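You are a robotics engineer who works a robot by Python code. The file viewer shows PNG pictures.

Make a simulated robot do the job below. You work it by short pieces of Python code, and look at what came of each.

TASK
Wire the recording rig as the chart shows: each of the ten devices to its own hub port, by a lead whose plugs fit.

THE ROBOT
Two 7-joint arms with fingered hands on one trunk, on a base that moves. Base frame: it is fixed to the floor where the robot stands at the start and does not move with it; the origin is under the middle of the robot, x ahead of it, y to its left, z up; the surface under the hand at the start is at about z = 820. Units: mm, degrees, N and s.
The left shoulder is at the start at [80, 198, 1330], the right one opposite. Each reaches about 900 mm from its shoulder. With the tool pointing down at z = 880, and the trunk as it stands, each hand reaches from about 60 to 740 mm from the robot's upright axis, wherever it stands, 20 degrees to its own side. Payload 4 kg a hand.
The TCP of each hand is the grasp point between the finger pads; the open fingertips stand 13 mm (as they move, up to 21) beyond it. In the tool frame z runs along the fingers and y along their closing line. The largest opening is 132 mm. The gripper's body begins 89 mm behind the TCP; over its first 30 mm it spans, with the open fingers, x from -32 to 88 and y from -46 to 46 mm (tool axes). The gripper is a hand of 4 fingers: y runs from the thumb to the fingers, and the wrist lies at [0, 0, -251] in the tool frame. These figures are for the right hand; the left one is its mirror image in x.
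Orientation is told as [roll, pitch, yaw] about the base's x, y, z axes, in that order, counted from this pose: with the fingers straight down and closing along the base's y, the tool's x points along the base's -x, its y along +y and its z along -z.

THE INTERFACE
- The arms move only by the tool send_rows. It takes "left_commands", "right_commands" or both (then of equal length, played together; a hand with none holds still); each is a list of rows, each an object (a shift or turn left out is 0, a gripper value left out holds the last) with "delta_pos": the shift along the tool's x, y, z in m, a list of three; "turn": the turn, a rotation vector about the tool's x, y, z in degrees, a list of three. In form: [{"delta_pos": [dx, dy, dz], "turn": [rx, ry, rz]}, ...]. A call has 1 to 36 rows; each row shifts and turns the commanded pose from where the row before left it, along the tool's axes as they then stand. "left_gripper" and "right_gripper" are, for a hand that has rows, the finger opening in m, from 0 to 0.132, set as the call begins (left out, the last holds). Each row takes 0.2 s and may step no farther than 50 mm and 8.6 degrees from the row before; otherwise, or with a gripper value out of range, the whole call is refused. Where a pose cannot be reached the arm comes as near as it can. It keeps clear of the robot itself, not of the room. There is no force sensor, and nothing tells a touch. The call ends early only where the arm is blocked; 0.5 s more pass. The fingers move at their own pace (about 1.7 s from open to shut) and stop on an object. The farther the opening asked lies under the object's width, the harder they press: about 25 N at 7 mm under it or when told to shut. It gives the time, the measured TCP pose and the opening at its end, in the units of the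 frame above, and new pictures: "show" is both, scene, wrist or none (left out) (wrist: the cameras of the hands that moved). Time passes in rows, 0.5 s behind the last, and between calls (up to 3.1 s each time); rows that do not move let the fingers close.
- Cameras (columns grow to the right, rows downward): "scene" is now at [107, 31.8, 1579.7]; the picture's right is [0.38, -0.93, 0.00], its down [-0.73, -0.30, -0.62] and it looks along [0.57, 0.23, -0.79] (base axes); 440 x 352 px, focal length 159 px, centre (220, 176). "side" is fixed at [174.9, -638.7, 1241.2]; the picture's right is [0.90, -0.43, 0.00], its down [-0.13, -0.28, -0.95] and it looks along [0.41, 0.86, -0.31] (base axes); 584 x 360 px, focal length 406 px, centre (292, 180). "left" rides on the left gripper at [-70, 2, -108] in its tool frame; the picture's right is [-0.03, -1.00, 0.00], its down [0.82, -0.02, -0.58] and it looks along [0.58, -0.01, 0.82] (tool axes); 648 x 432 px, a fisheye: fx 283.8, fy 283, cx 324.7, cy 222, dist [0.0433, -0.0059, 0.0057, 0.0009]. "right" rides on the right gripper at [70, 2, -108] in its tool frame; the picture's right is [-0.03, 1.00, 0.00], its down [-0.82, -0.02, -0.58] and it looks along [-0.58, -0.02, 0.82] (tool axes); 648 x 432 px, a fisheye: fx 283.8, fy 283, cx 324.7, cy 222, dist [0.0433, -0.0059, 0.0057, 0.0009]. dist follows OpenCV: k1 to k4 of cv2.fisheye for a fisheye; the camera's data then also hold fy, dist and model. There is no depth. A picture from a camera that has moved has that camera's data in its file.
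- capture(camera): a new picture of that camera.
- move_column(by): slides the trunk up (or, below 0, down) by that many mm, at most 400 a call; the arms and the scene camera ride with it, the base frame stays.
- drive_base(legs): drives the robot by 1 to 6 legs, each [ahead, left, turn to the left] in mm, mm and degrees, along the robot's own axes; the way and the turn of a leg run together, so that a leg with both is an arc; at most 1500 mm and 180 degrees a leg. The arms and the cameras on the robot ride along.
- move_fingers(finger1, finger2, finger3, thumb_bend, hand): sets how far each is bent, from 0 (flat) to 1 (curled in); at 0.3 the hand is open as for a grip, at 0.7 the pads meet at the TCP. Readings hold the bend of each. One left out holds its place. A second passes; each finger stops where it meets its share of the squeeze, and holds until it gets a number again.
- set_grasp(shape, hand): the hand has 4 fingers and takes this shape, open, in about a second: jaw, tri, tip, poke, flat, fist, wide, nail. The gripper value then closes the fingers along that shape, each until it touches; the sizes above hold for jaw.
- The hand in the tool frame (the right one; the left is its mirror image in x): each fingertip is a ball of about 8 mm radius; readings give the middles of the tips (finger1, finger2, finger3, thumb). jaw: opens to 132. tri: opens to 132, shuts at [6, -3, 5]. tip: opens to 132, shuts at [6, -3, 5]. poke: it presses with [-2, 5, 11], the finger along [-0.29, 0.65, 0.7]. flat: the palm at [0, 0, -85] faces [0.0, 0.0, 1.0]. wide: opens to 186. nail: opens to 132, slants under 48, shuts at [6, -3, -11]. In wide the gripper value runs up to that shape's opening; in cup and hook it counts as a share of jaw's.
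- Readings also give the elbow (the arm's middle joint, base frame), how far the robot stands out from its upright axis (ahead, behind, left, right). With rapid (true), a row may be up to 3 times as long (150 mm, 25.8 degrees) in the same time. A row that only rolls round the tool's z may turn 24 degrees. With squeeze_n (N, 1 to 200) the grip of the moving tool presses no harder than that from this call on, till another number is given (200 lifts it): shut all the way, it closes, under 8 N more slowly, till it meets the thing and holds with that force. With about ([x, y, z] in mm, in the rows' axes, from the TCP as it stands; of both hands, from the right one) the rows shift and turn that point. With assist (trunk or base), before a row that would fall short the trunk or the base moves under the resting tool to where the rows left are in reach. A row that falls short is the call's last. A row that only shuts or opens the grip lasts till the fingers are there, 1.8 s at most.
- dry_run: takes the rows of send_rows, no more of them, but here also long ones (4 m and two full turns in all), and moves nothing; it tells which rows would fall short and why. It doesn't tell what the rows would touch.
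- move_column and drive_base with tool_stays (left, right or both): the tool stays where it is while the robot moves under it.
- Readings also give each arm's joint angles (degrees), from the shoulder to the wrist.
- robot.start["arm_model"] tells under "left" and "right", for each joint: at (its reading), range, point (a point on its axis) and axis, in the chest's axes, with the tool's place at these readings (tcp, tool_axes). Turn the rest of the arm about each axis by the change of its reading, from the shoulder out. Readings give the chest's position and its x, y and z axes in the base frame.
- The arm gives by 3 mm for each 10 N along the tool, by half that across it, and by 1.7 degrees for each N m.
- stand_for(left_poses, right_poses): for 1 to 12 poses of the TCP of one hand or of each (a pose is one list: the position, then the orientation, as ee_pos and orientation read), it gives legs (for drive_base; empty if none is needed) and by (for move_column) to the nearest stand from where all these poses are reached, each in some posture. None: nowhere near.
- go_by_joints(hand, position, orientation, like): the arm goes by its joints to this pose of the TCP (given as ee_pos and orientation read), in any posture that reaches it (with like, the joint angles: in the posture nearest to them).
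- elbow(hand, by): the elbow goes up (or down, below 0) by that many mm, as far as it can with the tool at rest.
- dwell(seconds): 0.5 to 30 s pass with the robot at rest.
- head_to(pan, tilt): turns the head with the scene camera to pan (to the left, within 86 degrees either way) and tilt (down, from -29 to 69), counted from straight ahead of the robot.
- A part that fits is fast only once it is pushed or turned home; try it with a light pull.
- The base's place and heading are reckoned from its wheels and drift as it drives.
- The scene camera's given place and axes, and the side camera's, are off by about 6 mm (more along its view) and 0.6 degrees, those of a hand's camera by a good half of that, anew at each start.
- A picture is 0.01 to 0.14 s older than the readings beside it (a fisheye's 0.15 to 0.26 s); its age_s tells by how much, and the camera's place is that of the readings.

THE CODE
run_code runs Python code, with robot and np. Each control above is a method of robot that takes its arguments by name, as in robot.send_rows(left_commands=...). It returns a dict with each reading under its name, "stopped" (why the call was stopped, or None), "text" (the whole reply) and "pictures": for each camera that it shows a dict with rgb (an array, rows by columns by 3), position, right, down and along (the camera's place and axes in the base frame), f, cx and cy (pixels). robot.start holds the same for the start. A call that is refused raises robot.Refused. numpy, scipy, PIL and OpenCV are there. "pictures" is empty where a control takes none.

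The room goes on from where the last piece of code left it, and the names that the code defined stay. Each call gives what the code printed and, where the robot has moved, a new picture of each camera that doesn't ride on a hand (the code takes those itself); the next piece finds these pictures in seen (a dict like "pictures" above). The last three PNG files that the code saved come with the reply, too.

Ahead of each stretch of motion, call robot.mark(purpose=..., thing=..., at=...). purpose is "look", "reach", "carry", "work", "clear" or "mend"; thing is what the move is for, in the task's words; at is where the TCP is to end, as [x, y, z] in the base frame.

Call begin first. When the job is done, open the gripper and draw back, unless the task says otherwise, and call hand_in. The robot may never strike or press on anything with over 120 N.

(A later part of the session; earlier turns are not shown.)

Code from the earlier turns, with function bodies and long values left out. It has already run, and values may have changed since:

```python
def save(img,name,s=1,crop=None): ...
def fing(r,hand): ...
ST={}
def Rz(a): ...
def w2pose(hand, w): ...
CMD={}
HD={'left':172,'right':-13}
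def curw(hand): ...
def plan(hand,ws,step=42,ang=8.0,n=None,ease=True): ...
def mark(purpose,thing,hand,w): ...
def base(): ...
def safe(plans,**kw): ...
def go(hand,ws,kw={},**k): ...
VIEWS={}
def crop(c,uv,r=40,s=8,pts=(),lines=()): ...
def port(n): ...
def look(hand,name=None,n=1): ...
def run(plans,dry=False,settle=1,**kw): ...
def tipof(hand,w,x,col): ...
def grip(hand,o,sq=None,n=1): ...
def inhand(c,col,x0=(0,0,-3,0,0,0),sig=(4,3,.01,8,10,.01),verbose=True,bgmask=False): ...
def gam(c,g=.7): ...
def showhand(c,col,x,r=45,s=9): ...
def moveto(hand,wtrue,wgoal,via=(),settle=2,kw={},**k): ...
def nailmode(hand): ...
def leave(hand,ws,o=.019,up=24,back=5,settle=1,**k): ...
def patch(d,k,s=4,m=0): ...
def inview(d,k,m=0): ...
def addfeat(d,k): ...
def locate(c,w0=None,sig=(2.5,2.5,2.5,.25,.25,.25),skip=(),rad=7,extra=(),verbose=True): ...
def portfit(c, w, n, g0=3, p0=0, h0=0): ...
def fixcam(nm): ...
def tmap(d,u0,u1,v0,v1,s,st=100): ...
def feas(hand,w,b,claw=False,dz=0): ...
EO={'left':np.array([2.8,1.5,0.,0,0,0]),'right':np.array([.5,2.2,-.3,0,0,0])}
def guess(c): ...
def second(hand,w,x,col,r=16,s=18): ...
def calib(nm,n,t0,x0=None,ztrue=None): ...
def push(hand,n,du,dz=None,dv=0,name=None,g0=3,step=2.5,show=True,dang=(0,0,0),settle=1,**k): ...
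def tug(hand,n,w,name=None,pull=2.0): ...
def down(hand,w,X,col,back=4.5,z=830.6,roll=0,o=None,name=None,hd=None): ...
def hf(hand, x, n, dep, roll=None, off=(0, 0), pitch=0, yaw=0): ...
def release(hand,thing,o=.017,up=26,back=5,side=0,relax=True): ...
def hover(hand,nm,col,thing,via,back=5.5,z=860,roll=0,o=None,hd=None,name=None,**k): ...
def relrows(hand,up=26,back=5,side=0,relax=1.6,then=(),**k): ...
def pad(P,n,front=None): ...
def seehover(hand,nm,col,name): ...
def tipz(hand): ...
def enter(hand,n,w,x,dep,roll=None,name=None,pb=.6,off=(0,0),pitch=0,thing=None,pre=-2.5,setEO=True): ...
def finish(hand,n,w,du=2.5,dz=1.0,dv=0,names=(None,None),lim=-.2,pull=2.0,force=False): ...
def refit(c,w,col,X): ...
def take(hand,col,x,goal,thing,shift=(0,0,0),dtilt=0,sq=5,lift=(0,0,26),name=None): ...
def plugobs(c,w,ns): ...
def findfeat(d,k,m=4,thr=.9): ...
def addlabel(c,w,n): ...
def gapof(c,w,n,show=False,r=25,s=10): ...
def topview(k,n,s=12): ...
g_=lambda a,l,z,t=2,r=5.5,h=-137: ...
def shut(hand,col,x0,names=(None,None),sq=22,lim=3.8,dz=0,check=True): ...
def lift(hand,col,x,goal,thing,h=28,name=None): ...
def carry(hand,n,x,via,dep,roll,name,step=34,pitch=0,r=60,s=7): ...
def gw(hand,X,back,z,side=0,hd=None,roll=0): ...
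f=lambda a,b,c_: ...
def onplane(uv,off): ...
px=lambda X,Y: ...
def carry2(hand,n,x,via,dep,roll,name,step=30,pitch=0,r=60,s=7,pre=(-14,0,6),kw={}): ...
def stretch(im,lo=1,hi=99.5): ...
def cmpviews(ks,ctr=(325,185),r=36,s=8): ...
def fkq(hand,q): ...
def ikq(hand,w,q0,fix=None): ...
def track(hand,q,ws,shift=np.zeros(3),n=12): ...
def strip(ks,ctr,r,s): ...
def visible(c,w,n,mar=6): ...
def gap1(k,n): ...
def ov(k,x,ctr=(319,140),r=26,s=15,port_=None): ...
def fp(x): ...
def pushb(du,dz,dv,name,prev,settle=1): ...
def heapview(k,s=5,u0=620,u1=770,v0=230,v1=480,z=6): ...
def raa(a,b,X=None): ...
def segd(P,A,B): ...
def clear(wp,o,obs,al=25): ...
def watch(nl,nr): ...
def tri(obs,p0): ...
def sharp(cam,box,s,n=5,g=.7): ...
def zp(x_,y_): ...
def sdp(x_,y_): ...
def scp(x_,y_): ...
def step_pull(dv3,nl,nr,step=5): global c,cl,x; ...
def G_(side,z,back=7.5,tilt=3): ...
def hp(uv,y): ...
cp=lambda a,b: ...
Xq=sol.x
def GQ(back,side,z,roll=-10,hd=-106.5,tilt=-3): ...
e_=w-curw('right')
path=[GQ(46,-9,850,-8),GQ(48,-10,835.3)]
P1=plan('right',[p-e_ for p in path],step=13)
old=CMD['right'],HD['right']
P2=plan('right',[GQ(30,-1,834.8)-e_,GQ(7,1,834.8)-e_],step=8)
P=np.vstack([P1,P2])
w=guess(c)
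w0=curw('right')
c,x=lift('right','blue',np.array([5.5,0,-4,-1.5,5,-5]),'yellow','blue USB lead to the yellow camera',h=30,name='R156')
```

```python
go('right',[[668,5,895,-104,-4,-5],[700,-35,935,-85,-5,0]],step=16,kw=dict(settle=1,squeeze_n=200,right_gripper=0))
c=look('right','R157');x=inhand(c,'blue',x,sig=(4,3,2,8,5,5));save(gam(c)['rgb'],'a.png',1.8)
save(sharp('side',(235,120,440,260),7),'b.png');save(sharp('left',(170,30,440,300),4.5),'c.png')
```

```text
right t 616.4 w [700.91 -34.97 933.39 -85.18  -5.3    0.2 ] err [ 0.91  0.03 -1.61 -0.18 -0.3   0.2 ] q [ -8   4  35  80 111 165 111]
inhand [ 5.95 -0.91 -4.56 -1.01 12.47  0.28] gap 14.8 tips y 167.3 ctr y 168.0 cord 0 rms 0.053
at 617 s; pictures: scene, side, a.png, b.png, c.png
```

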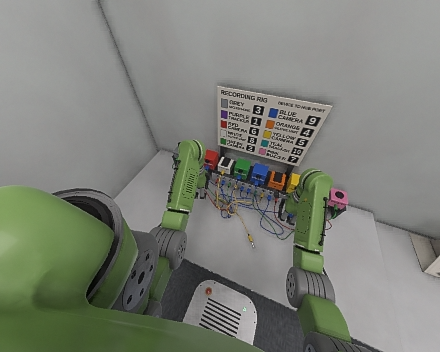

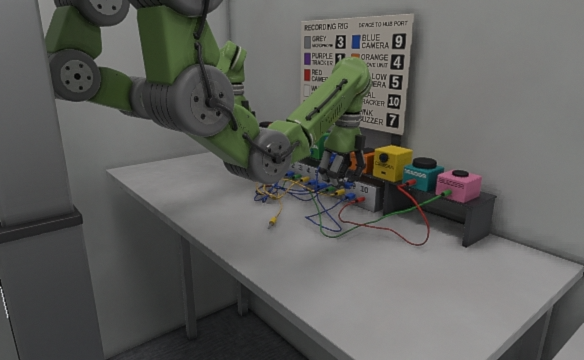

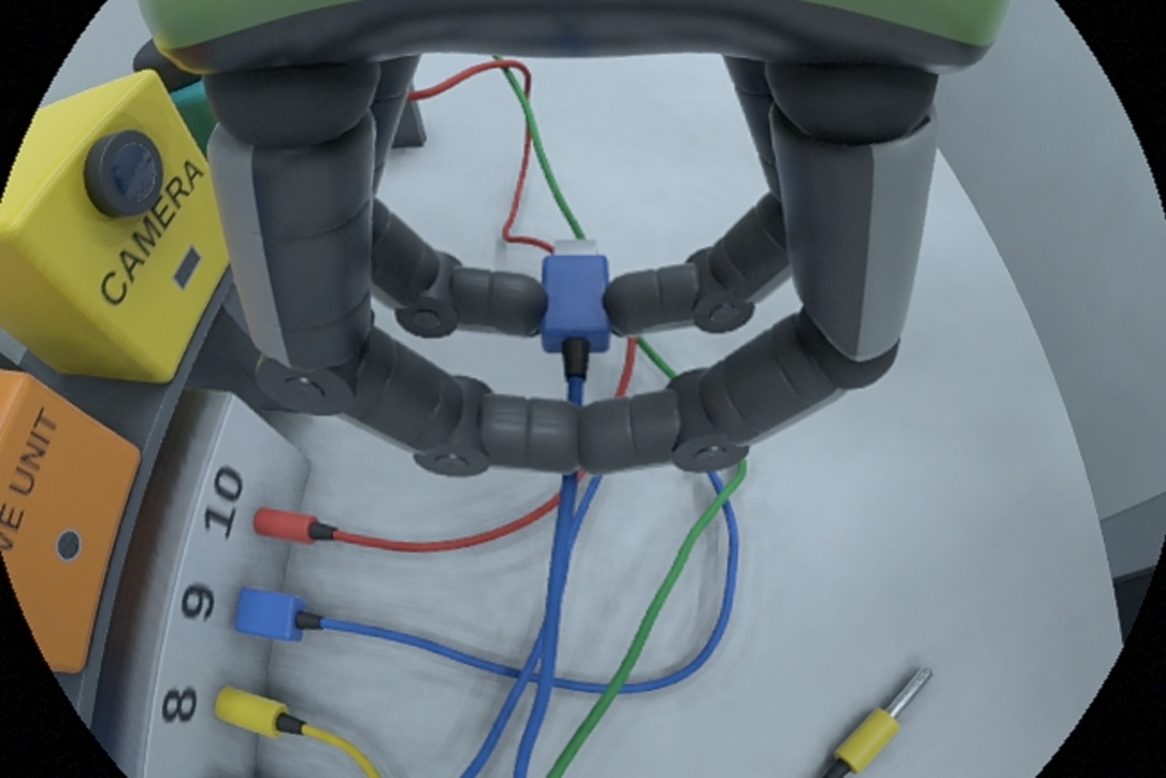

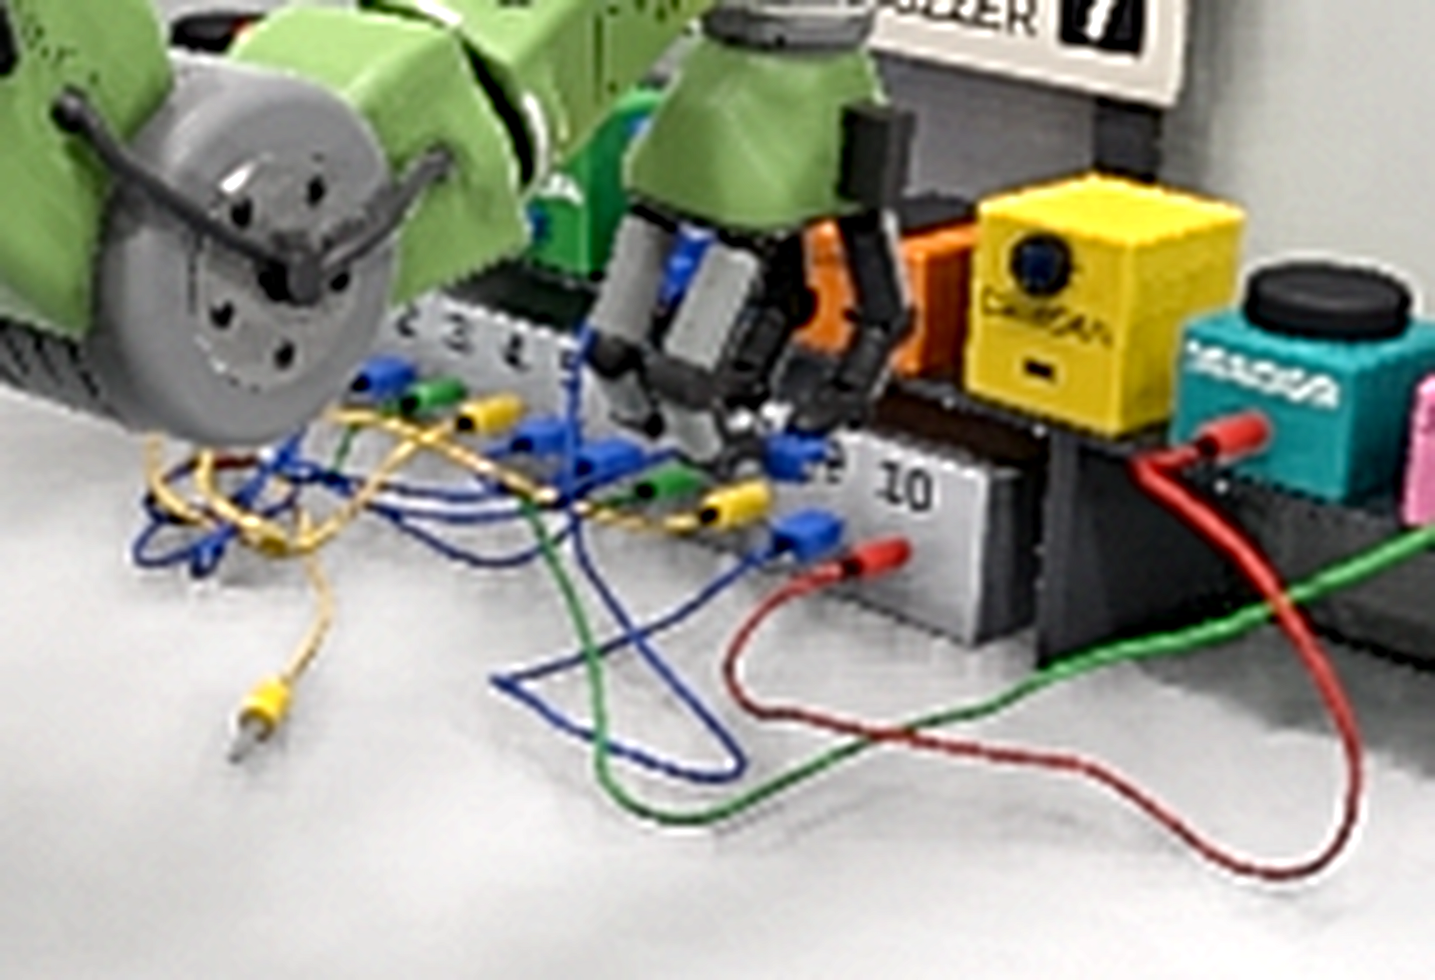

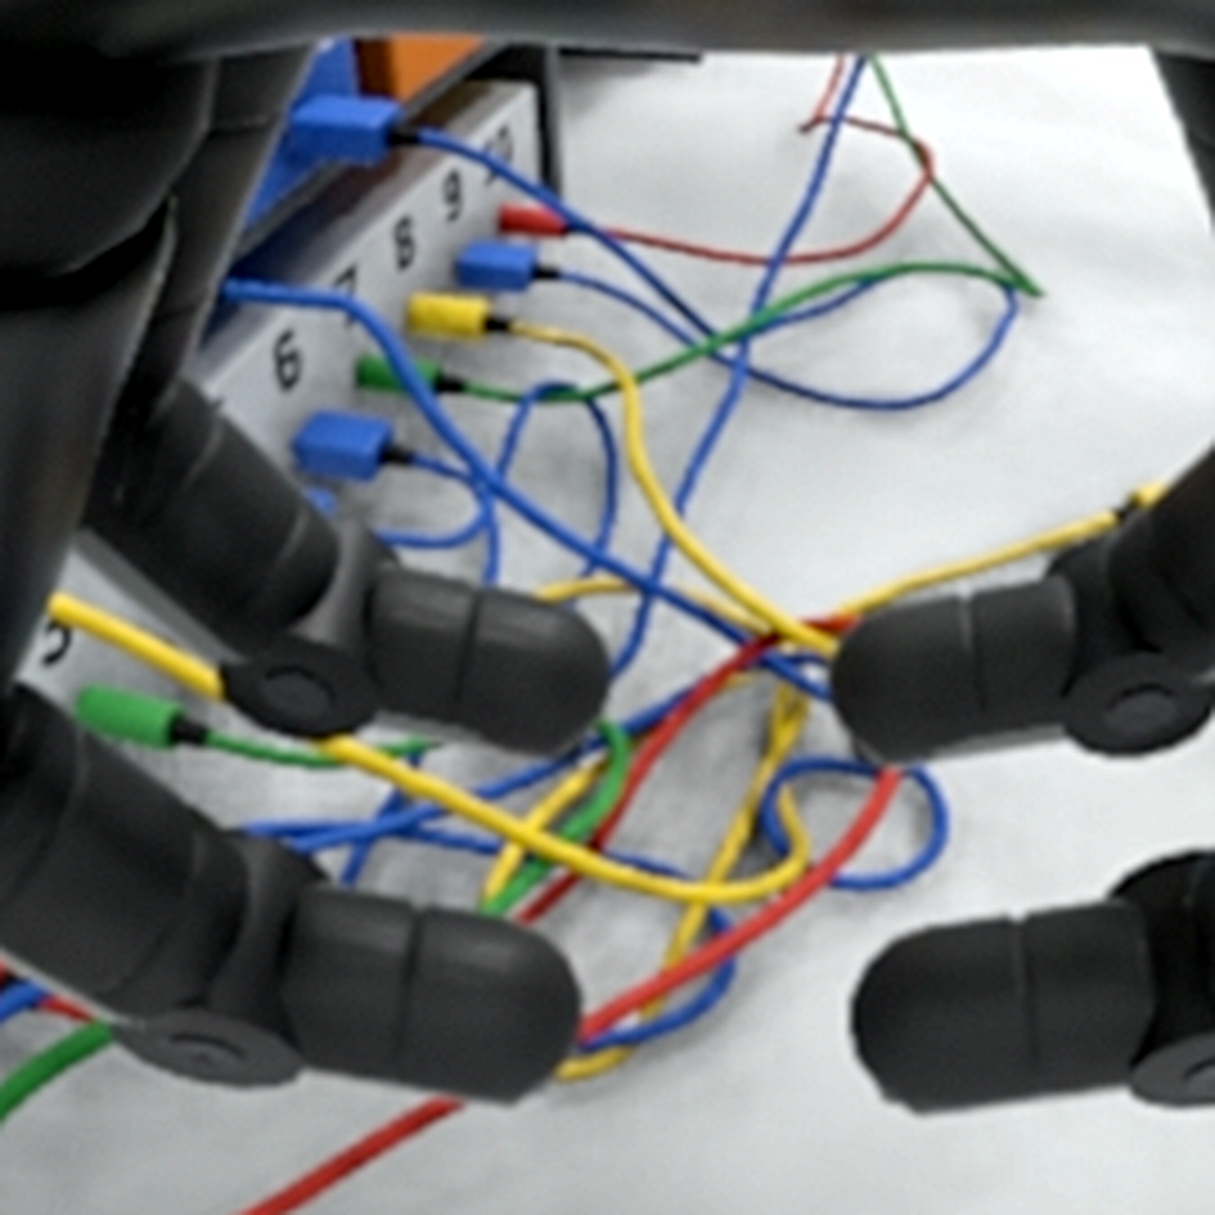

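```python
import inspect, time
print(x, curw('right'), curw('left'), EO)
save(gam(VIEWS['R157'])['rgb'],'a.png',1.5)
s=robot.capture(camera='scene'); print(s.keys() if isinstance(s,dict) else type(s))
```

```text
[ 5.95 -0.91 -4.56 -1.01 12.47  0.28] [700. -35. 935. -85.  -5.   0.] [655. 345. 970. -75.   3.   0.] {'left': array([3.04, 1.42, 0.25, 0.  , 0.  , 0.  ]), 'right': array([ 4.72,  5.09, -2.52,  0.  ,  0.  ,  0.  ])}
dict_keys(['stopped', 'text', 'taken', 'pictures'])
at 617 s; pictures: a.png
```

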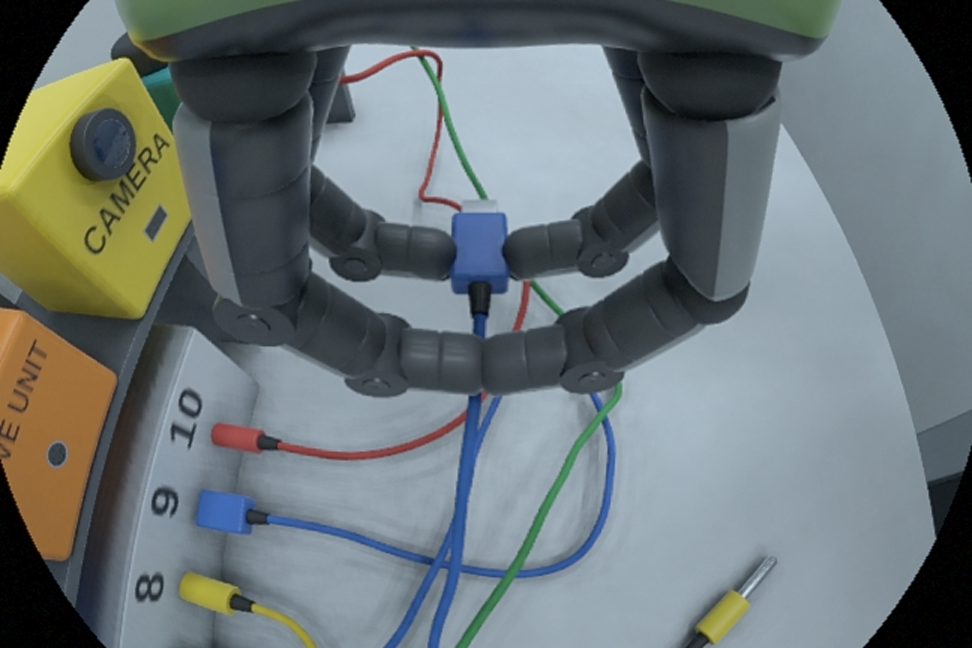

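```python
s=robot.capture(camera='scene')['pictures']['scene']
save(s['rgb'],'a.png',2.5)
s2=robot.capture(camera='side')['pictures']['side']
save(s2['rgb'],'b.png',2)
wg=hf('right',x,'yellow',-9,roll=0);print(wg,feas('right',wg,base()[0]))
P=plan('right',[[745,-42,948,-40,wg[4],0],wg-EO['right']+[-14,0,3,0,0,0],wg-EO['right']],step=30)
print(P.round(1));print(run({'right':P},dry=True))
```

```text
[793.88 -40.43 944.75   0.98 -10.48   0.  ] (np.float64(569.89422576546), np.float64(6.128721775558181), np.float64(53.14384394590312))
[[704.2 -35.7 936.5 -81.3  -5.7   0. ]
 [712.4 -37.1 939.4 -73.8  -7.    0. ]
 [720.3 -38.3 942.1 -66.3  -8.2   0. ]
 [727.8 -39.5 944.4 -58.8  -9.3   0. ]
 [735.  -40.6 946.2 -51.3 -10.    0. ]
 [741.8 -41.6 947.6 -43.7 -10.4   0. ]
 [747.7 -42.4 948.3 -36.2 -10.5   0. ]
 [751.4 -43.1 948.8 -28.6 -10.5   0. ]
 [754.2 -43.8 949.3 -21.  -10.5   0. ]
 [757.1 -44.4 949.6 -13.4 -10.5   0. ]
 [761.3 -45.  950.   -5.9 -10.5   0. ]
 [775.3 -45.5 950.3   1.  -10.5   0. ]
 [789.2 -45.5 947.3   1.  -10.5   0. ]]
every row is in reach
at 617 s; pictures: scene, side, a.png, b.png
```

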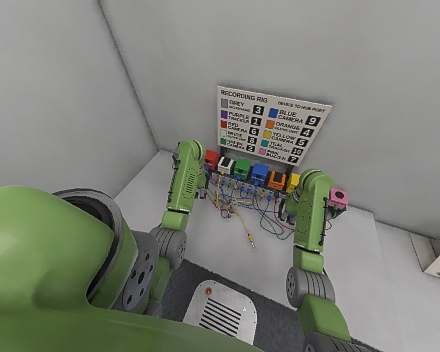

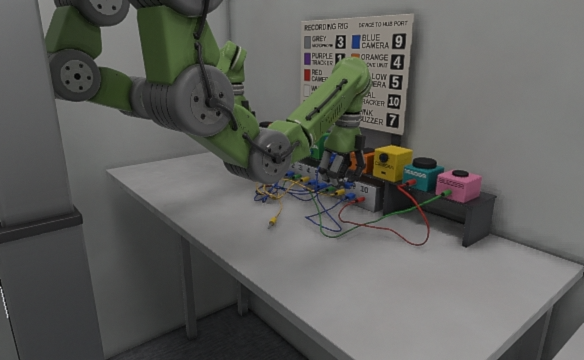

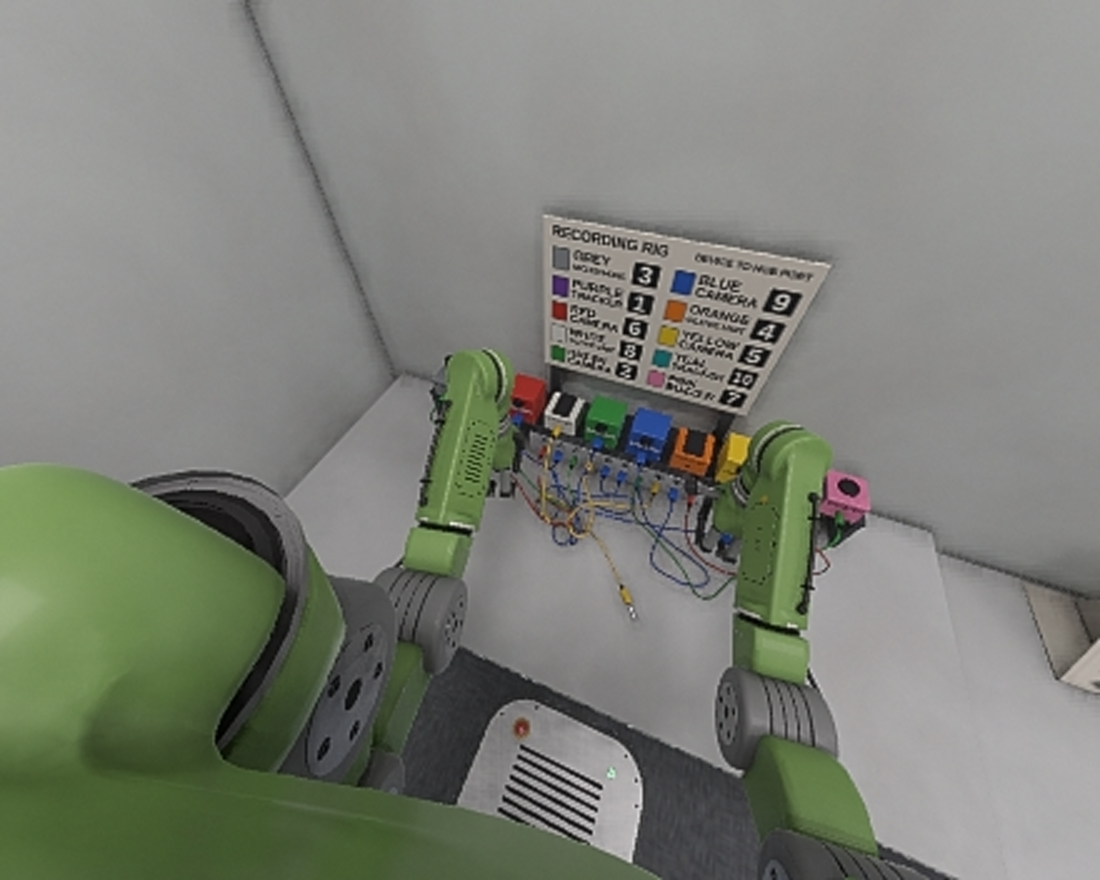

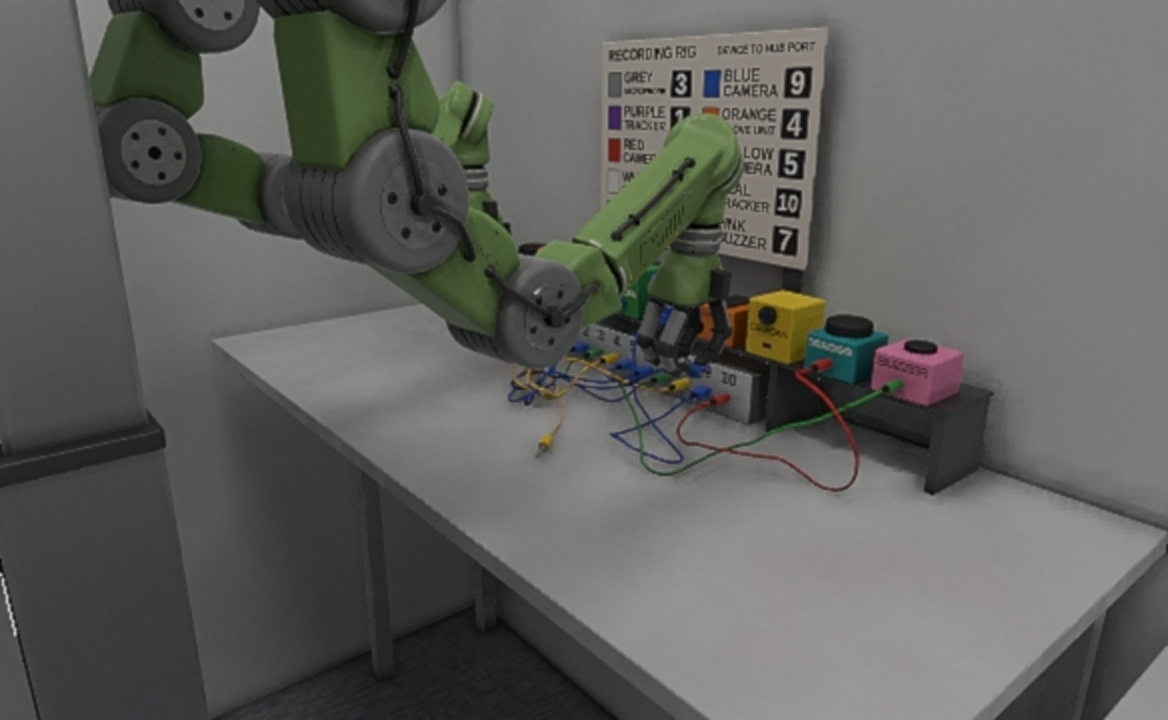

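```python
mark('carry','blue lead to the yellow camera','right',hf('right',x,'yellow',-9,roll=0,pitch=3.5))
c,w,x=carry2('right','yellow',x,[[738,-42,945,-40,None,0]],-10,0,'R158',step=26,pitch=3.5,pre=(-14,0,2))
```

```text
goal [792.57 -40.44 943.16   0.99  -6.98   0.  ] (np.float64(554.6746759008171), np.float64(6.283825086749229), np.float64(53.29710664684567))
right t 620.3 w [790.5  -45.4  944.59   1.02  -7.1    0.1 ] err [ 2.65  0.13 -1.09  0.04 -0.12  0.1 ] q [ -6  20  45  41 120 148  35]
right nail 0.2 [0.76, 0.72, 0.72, 0.83] [[18.1, 3.7, -9.2], [-18.3, 13.8, -12.2], [-18.1, -15.1, -10.8], [18.6, -5.2, -9.8]] None
loc [792.74 -41.69 944.25   1.15  -7.15   0.14] +- [0.14 0.13 0.18] vs read [-1.6  -1.21  1.69] yellow:0.2 d6:0.2 d7:0.0 tpink:0.2 tblueR:0.1
inhand [ 5.4  -0.91 -4.42 -1.3  10.35 -0.31] gap 14.3 tips y 167.0 ctr y 168.6 cord -5 rms 0.055
tip [-10.34  -1.28   0.46]
at 620 s; pictures: scene, side, a.png, b.png
```

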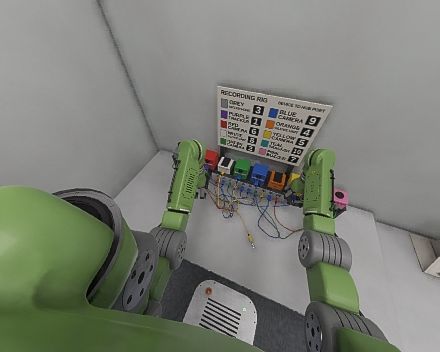

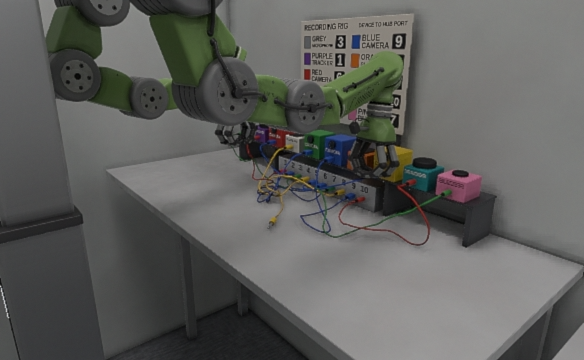

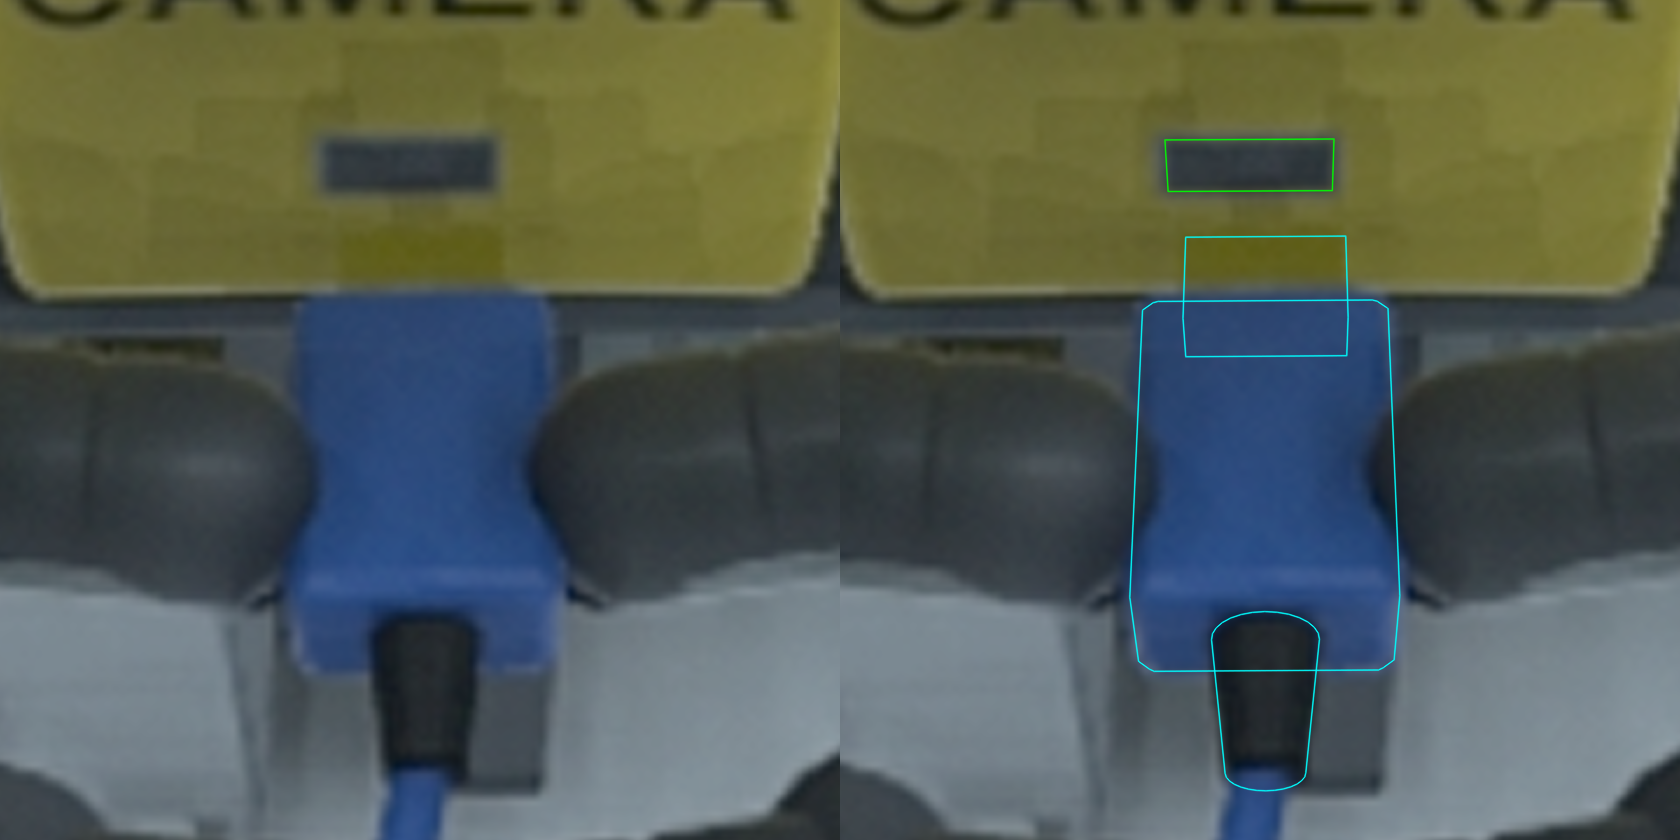

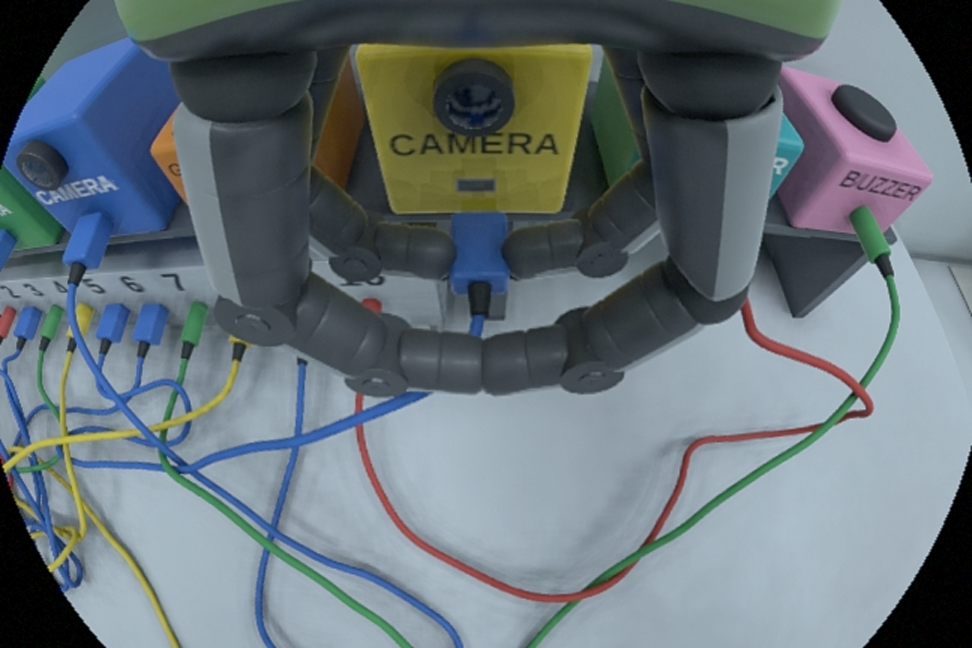

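```python
try:
    addlabel(c,w,'yellow')
except Exception as e: print('label',e)
xa=x.copy()
wg=hf('right',xa,'yellow',-4,roll=0,pitch=1.5);print(wg,w)
mark('work','blue lead into the yellow camera','right',hf('right',xa,'yellow',8,roll=0,pitch=1.5))
moveto('right',w,wg,step=3.5,ang=3,settle=2)
c=look('right','R159');w=locate(c,guess(c))
x=inhand(c,'blue',x,sig=(4,3,2,8,5,5));print('tip',tipof('right',w,x,'blue')-port('yellow'))
save(ov('R159',x,port_='yellow'),'a.png')
```

```text
[799.06 -40.46 943.66   1.28  -6.85   0.  ] [792.74 -41.69 944.25   1.15  -7.15   0.14]
right t 621.3 w [794.15 -43.99 944.56   1.06  -6.6   -0.2 ] err [-0.02  0.31 -0.53 -0.05  0.08 -0.06] q [ -6  21  44  41 121 147  36]
loc [797.73 -39.47 942.98   1.17  -6.7   -0.16] +- [0.13 0.09 0.14] vs read [-1.88 -0.63  0.87] yellow:0.1 d7:0.1 tpink:0.1 tblueR:0.1 tyellowL:0.1 tyellowR:0.2 d6:0.1
inhand [ 5.54 -0.87 -4.57 -0.82  9.96  0.19] gap 14.3 tips y 166.9 ctr y 168.6 cord -3 rms 0.058
tip [-5.2   1.13 -0.92]
at 621 s; pictures: scene, side, a.png
```

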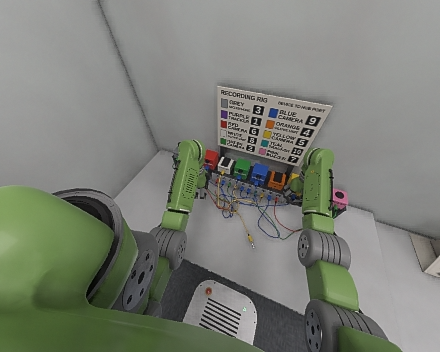

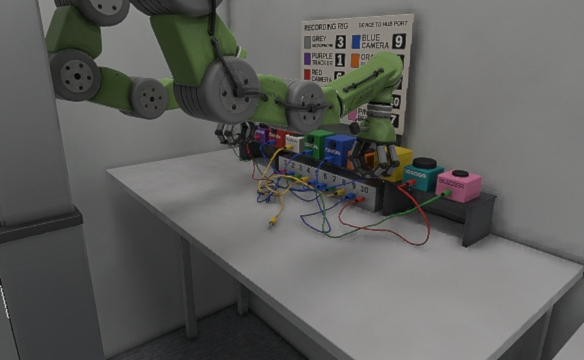

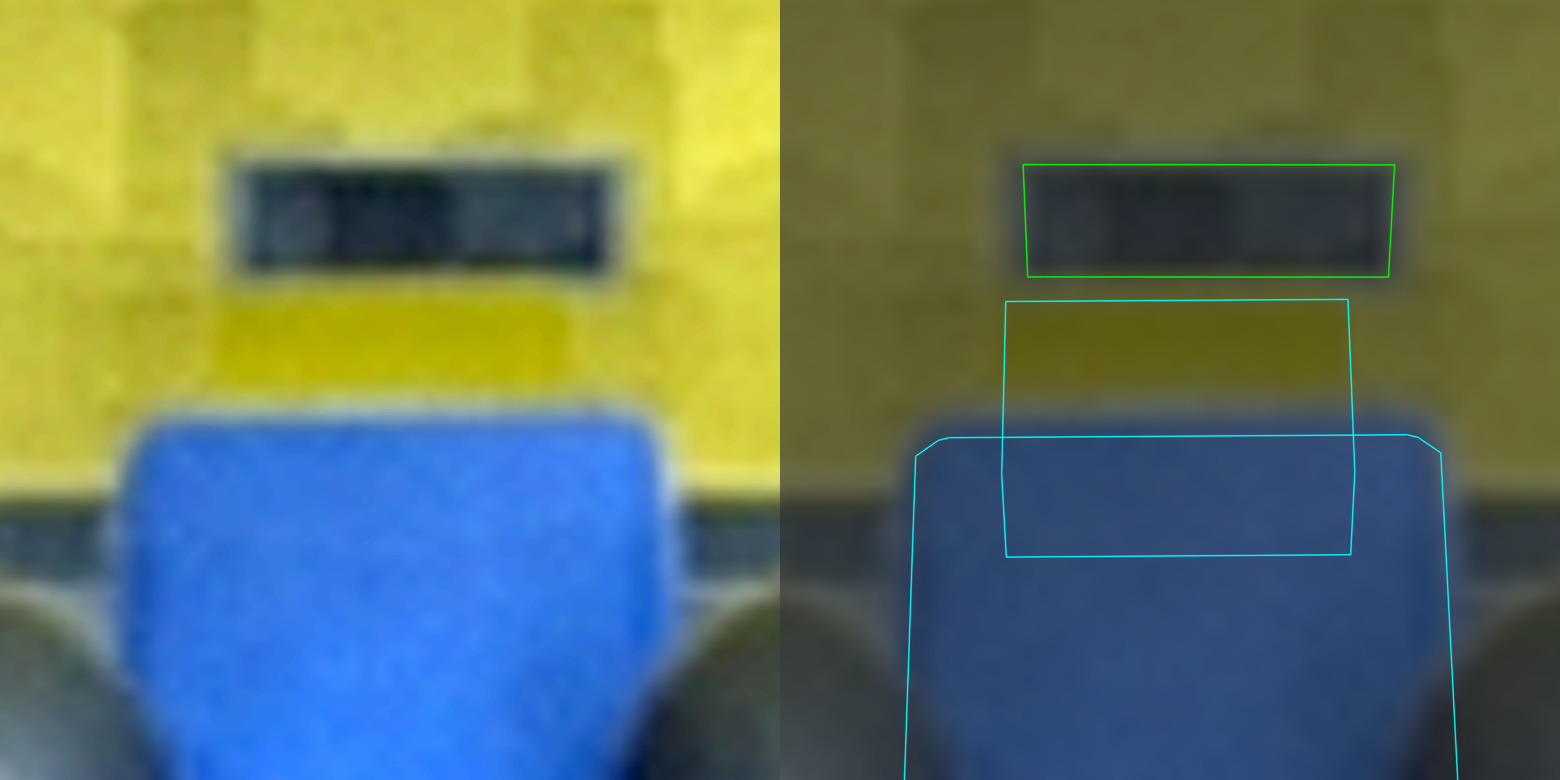

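```python
go('right',[curw('right')+[3.9,-1.05,0.9,-.3,0,0]],step=2.5,kw=dict(settle=2))
c=look('right','R160');w=locate(c,guess(c))
x=inhand(c,'blue',x,sig=(4,3,2,8,5,5));print('tip',tipof('right',w,x,'blue')-port('yellow'))
save(ov('R160',x,port_='yellow'),'a.png')
```

```text
right t 622.5 w [798.51 -44.39 945.59   0.56  -6.5   -0.2 ] err [ 0.44  0.95 -0.39 -0.25  0.18 -0.06] q [ -6  22  43  41 122 146  37]
loc [800.49 -41.08 943.74   0.63  -6.62  -0.18] +- [0.13 0.11 0.14] vs read [-2.64 -1.03  0.77] d7:0.2 tblueR:0.1 tyellowL:0.2 tyellowR:0.2 d6:0.2 tpink:0.2
inhand [ 6.14 -0.85 -5.16 -0.79 10.94  0.17] gap 14.3 tips y 166.9 ctr y 168.7 cord -9 rms 0.065
tip [-1.94 -0.69 -0.44]
at 623 s; pictures: scene, side, a.png
```

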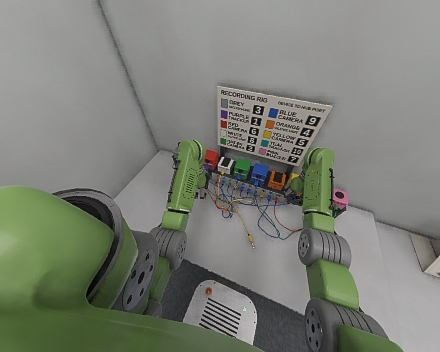

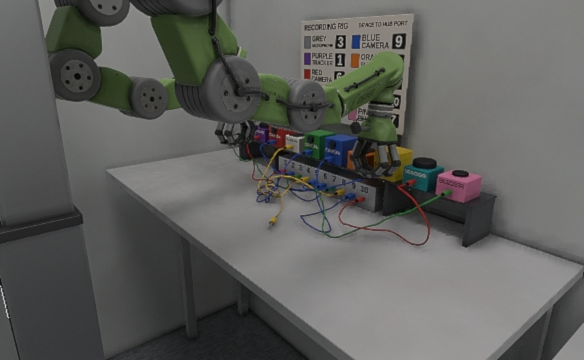

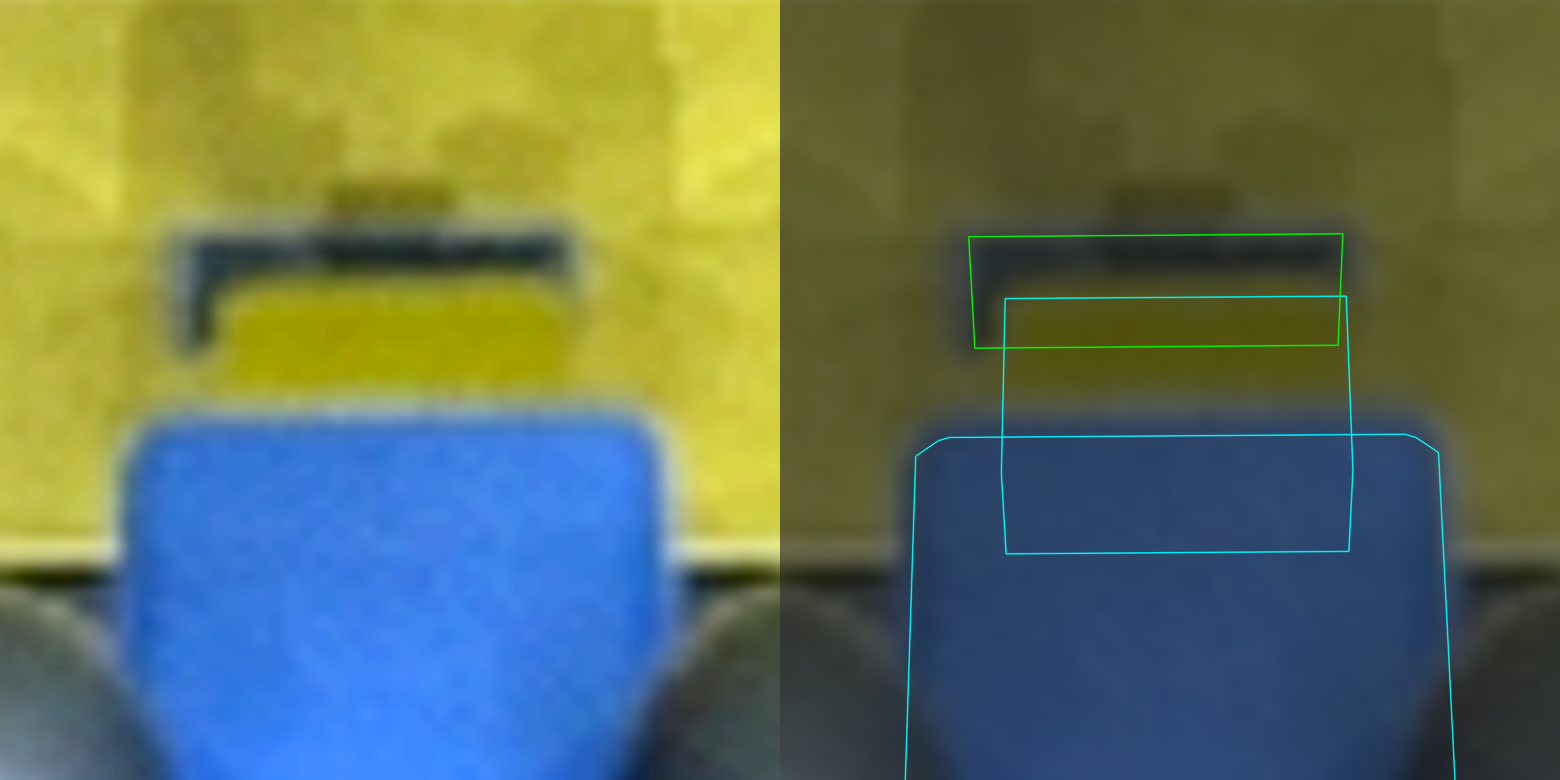

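```python
w0_=curw('right');wprev=w.copy()
go('right',[w0_+[1.2,.55,.3,0,0,0],w0_+[5.5,.6,.4,0,0,0]],step=1.8,kw=dict(settle=2))
c=look('right','R161');w=locate(c,guess(c),skip=['yellow']);print('moved',(w-wprev)[:3])
X=portfit(c,w,'yellow',5)
x2=inhand(c,'blue',x,sig=(4,3,2,8,5,5));print('tip',tipof('right',w,x2,'blue')-port('yellow'))
save(ov('R161',x2,port_='yellow'),'a.png')
```

```text
right t 624.1 w [800.05 -44.04 945.36   0.56  -6.6   -0.2 ] err [-3.52  0.7  -1.03 -0.25  0.08 -0.06] q [ -6  24  41  40 122 145  37]
loc [804.37 -40.38 943.62   0.66  -6.81  -0.22] +- [0.13 0.11 0.14] vs read [-3.03 -1.32  0.81] tblueR:0.0 tyellowL:0.2 tyellowR:0.2 d6:0.1 d7:0.1 tpink:0.2
moved [ 3.87  0.7  -0.13]
yellow gap 7.3 off [-0.21  0.01] yaw,pitch,roll [-1.1  0.8 -3.9]
inhand [ 5.33 -0.71 -4.8  -0.57 10.13 -1.43] gap 14.1 tips y 166.7 ctr y 169.3 cord -6 rms 0.07
tip [ 1.18  0.24 -0.47]
at 624 s; pictures: scene, side, a.png
```

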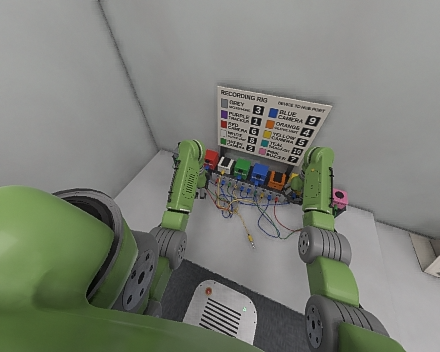

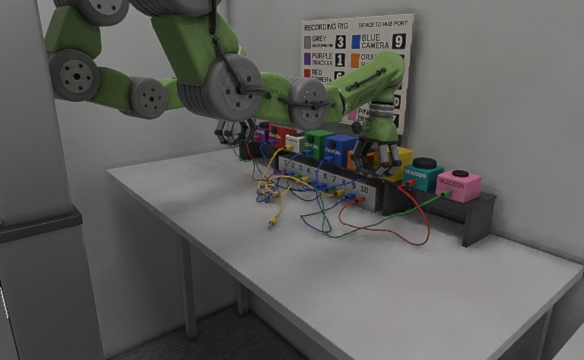

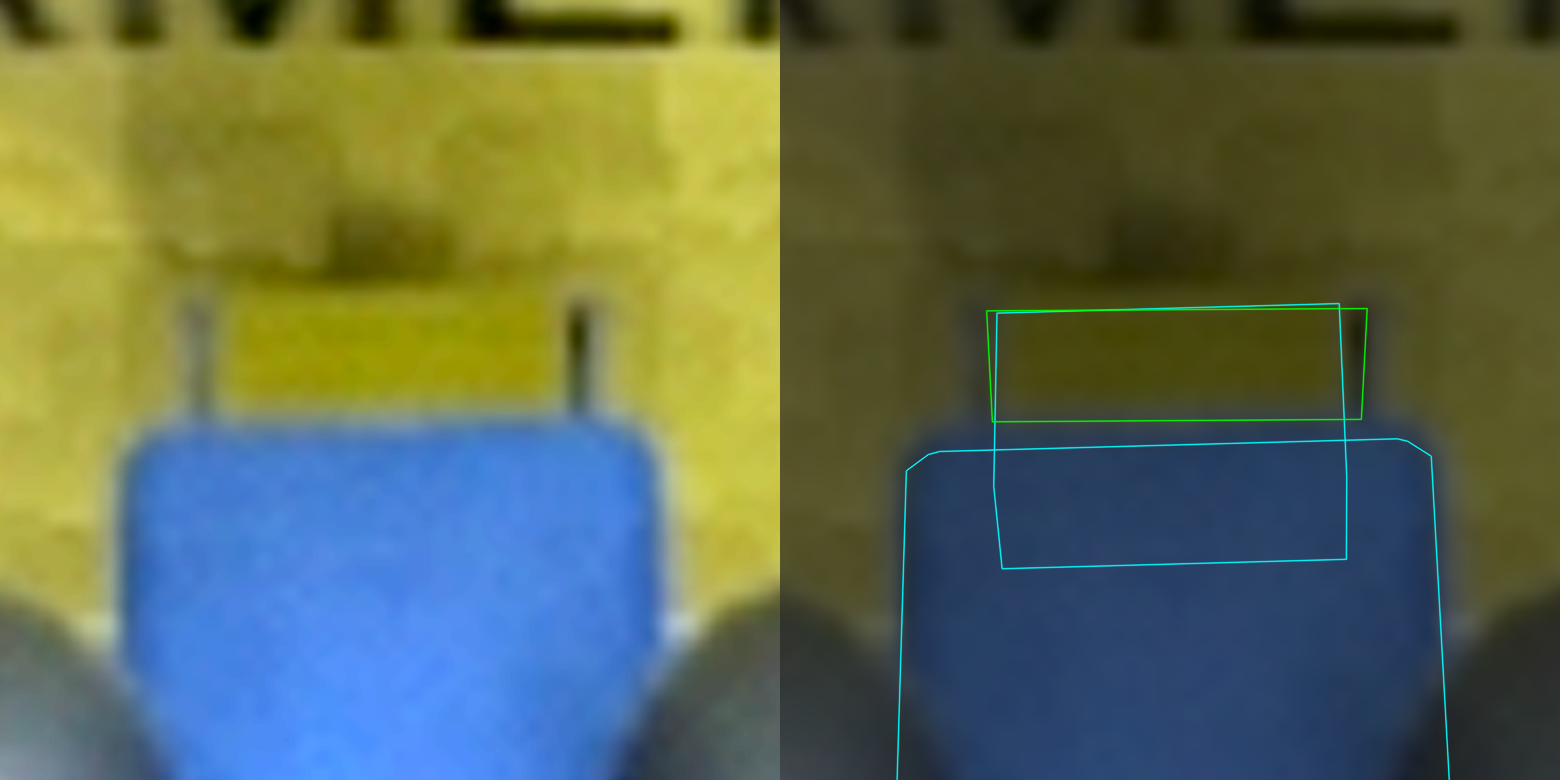

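```python
EO['right'][:3]=(wprev-w0_)[:3];print(EO['right'])
wprev=w.copy()
c,w,X=push('right','yellow',3.5,dz=.4,name='R162',g0=4,step=1.8,settle=2);print('moved',(w-wprev)[:3])
x2=inhand(c,'blue',x,sig=(4,3,2,8,5,5));print('tip',tipof('right',w,x2,'blue')-port('yellow'))
save(ov('R162',x2,port_='yellow'),'b.png')
```

```text
[ 2.42  4.26 -2.25  0.    0.    0.  ]
right t 625.2 w [803.19 -44.34 943.72   0.45  -6.7   -0.1 ] err [-3.88  0.4  -3.06 -0.36 -0.02  0.04] q [ -6  25  40  40 123 145  38]
yellow gap 6.2 off [ 0.03 -1.26] yaw,pitch,roll [-0.9  4.8 -2.5]
w [805.4  -40.2  942.5    0.53  -6.86  -0.13] give [-4.1  0.3 -2. ] ['d6', 'd7', 'tblueR', 'tyellowL', 'tyellowR', 'tpink'] [ 13.8 -14.3]
moved [ 1.03  0.18 -1.12]
inhand [ 5.14 -0.84 -5.65 -1.06 13.32 -0.74] gap 14.0 tips y 166.7 ctr y 170.8 cord -4 rms 0.069
tip [ 1.83  0.06 -1.24]
at 625 s; pictures: scene, side, a.png, b.png
```

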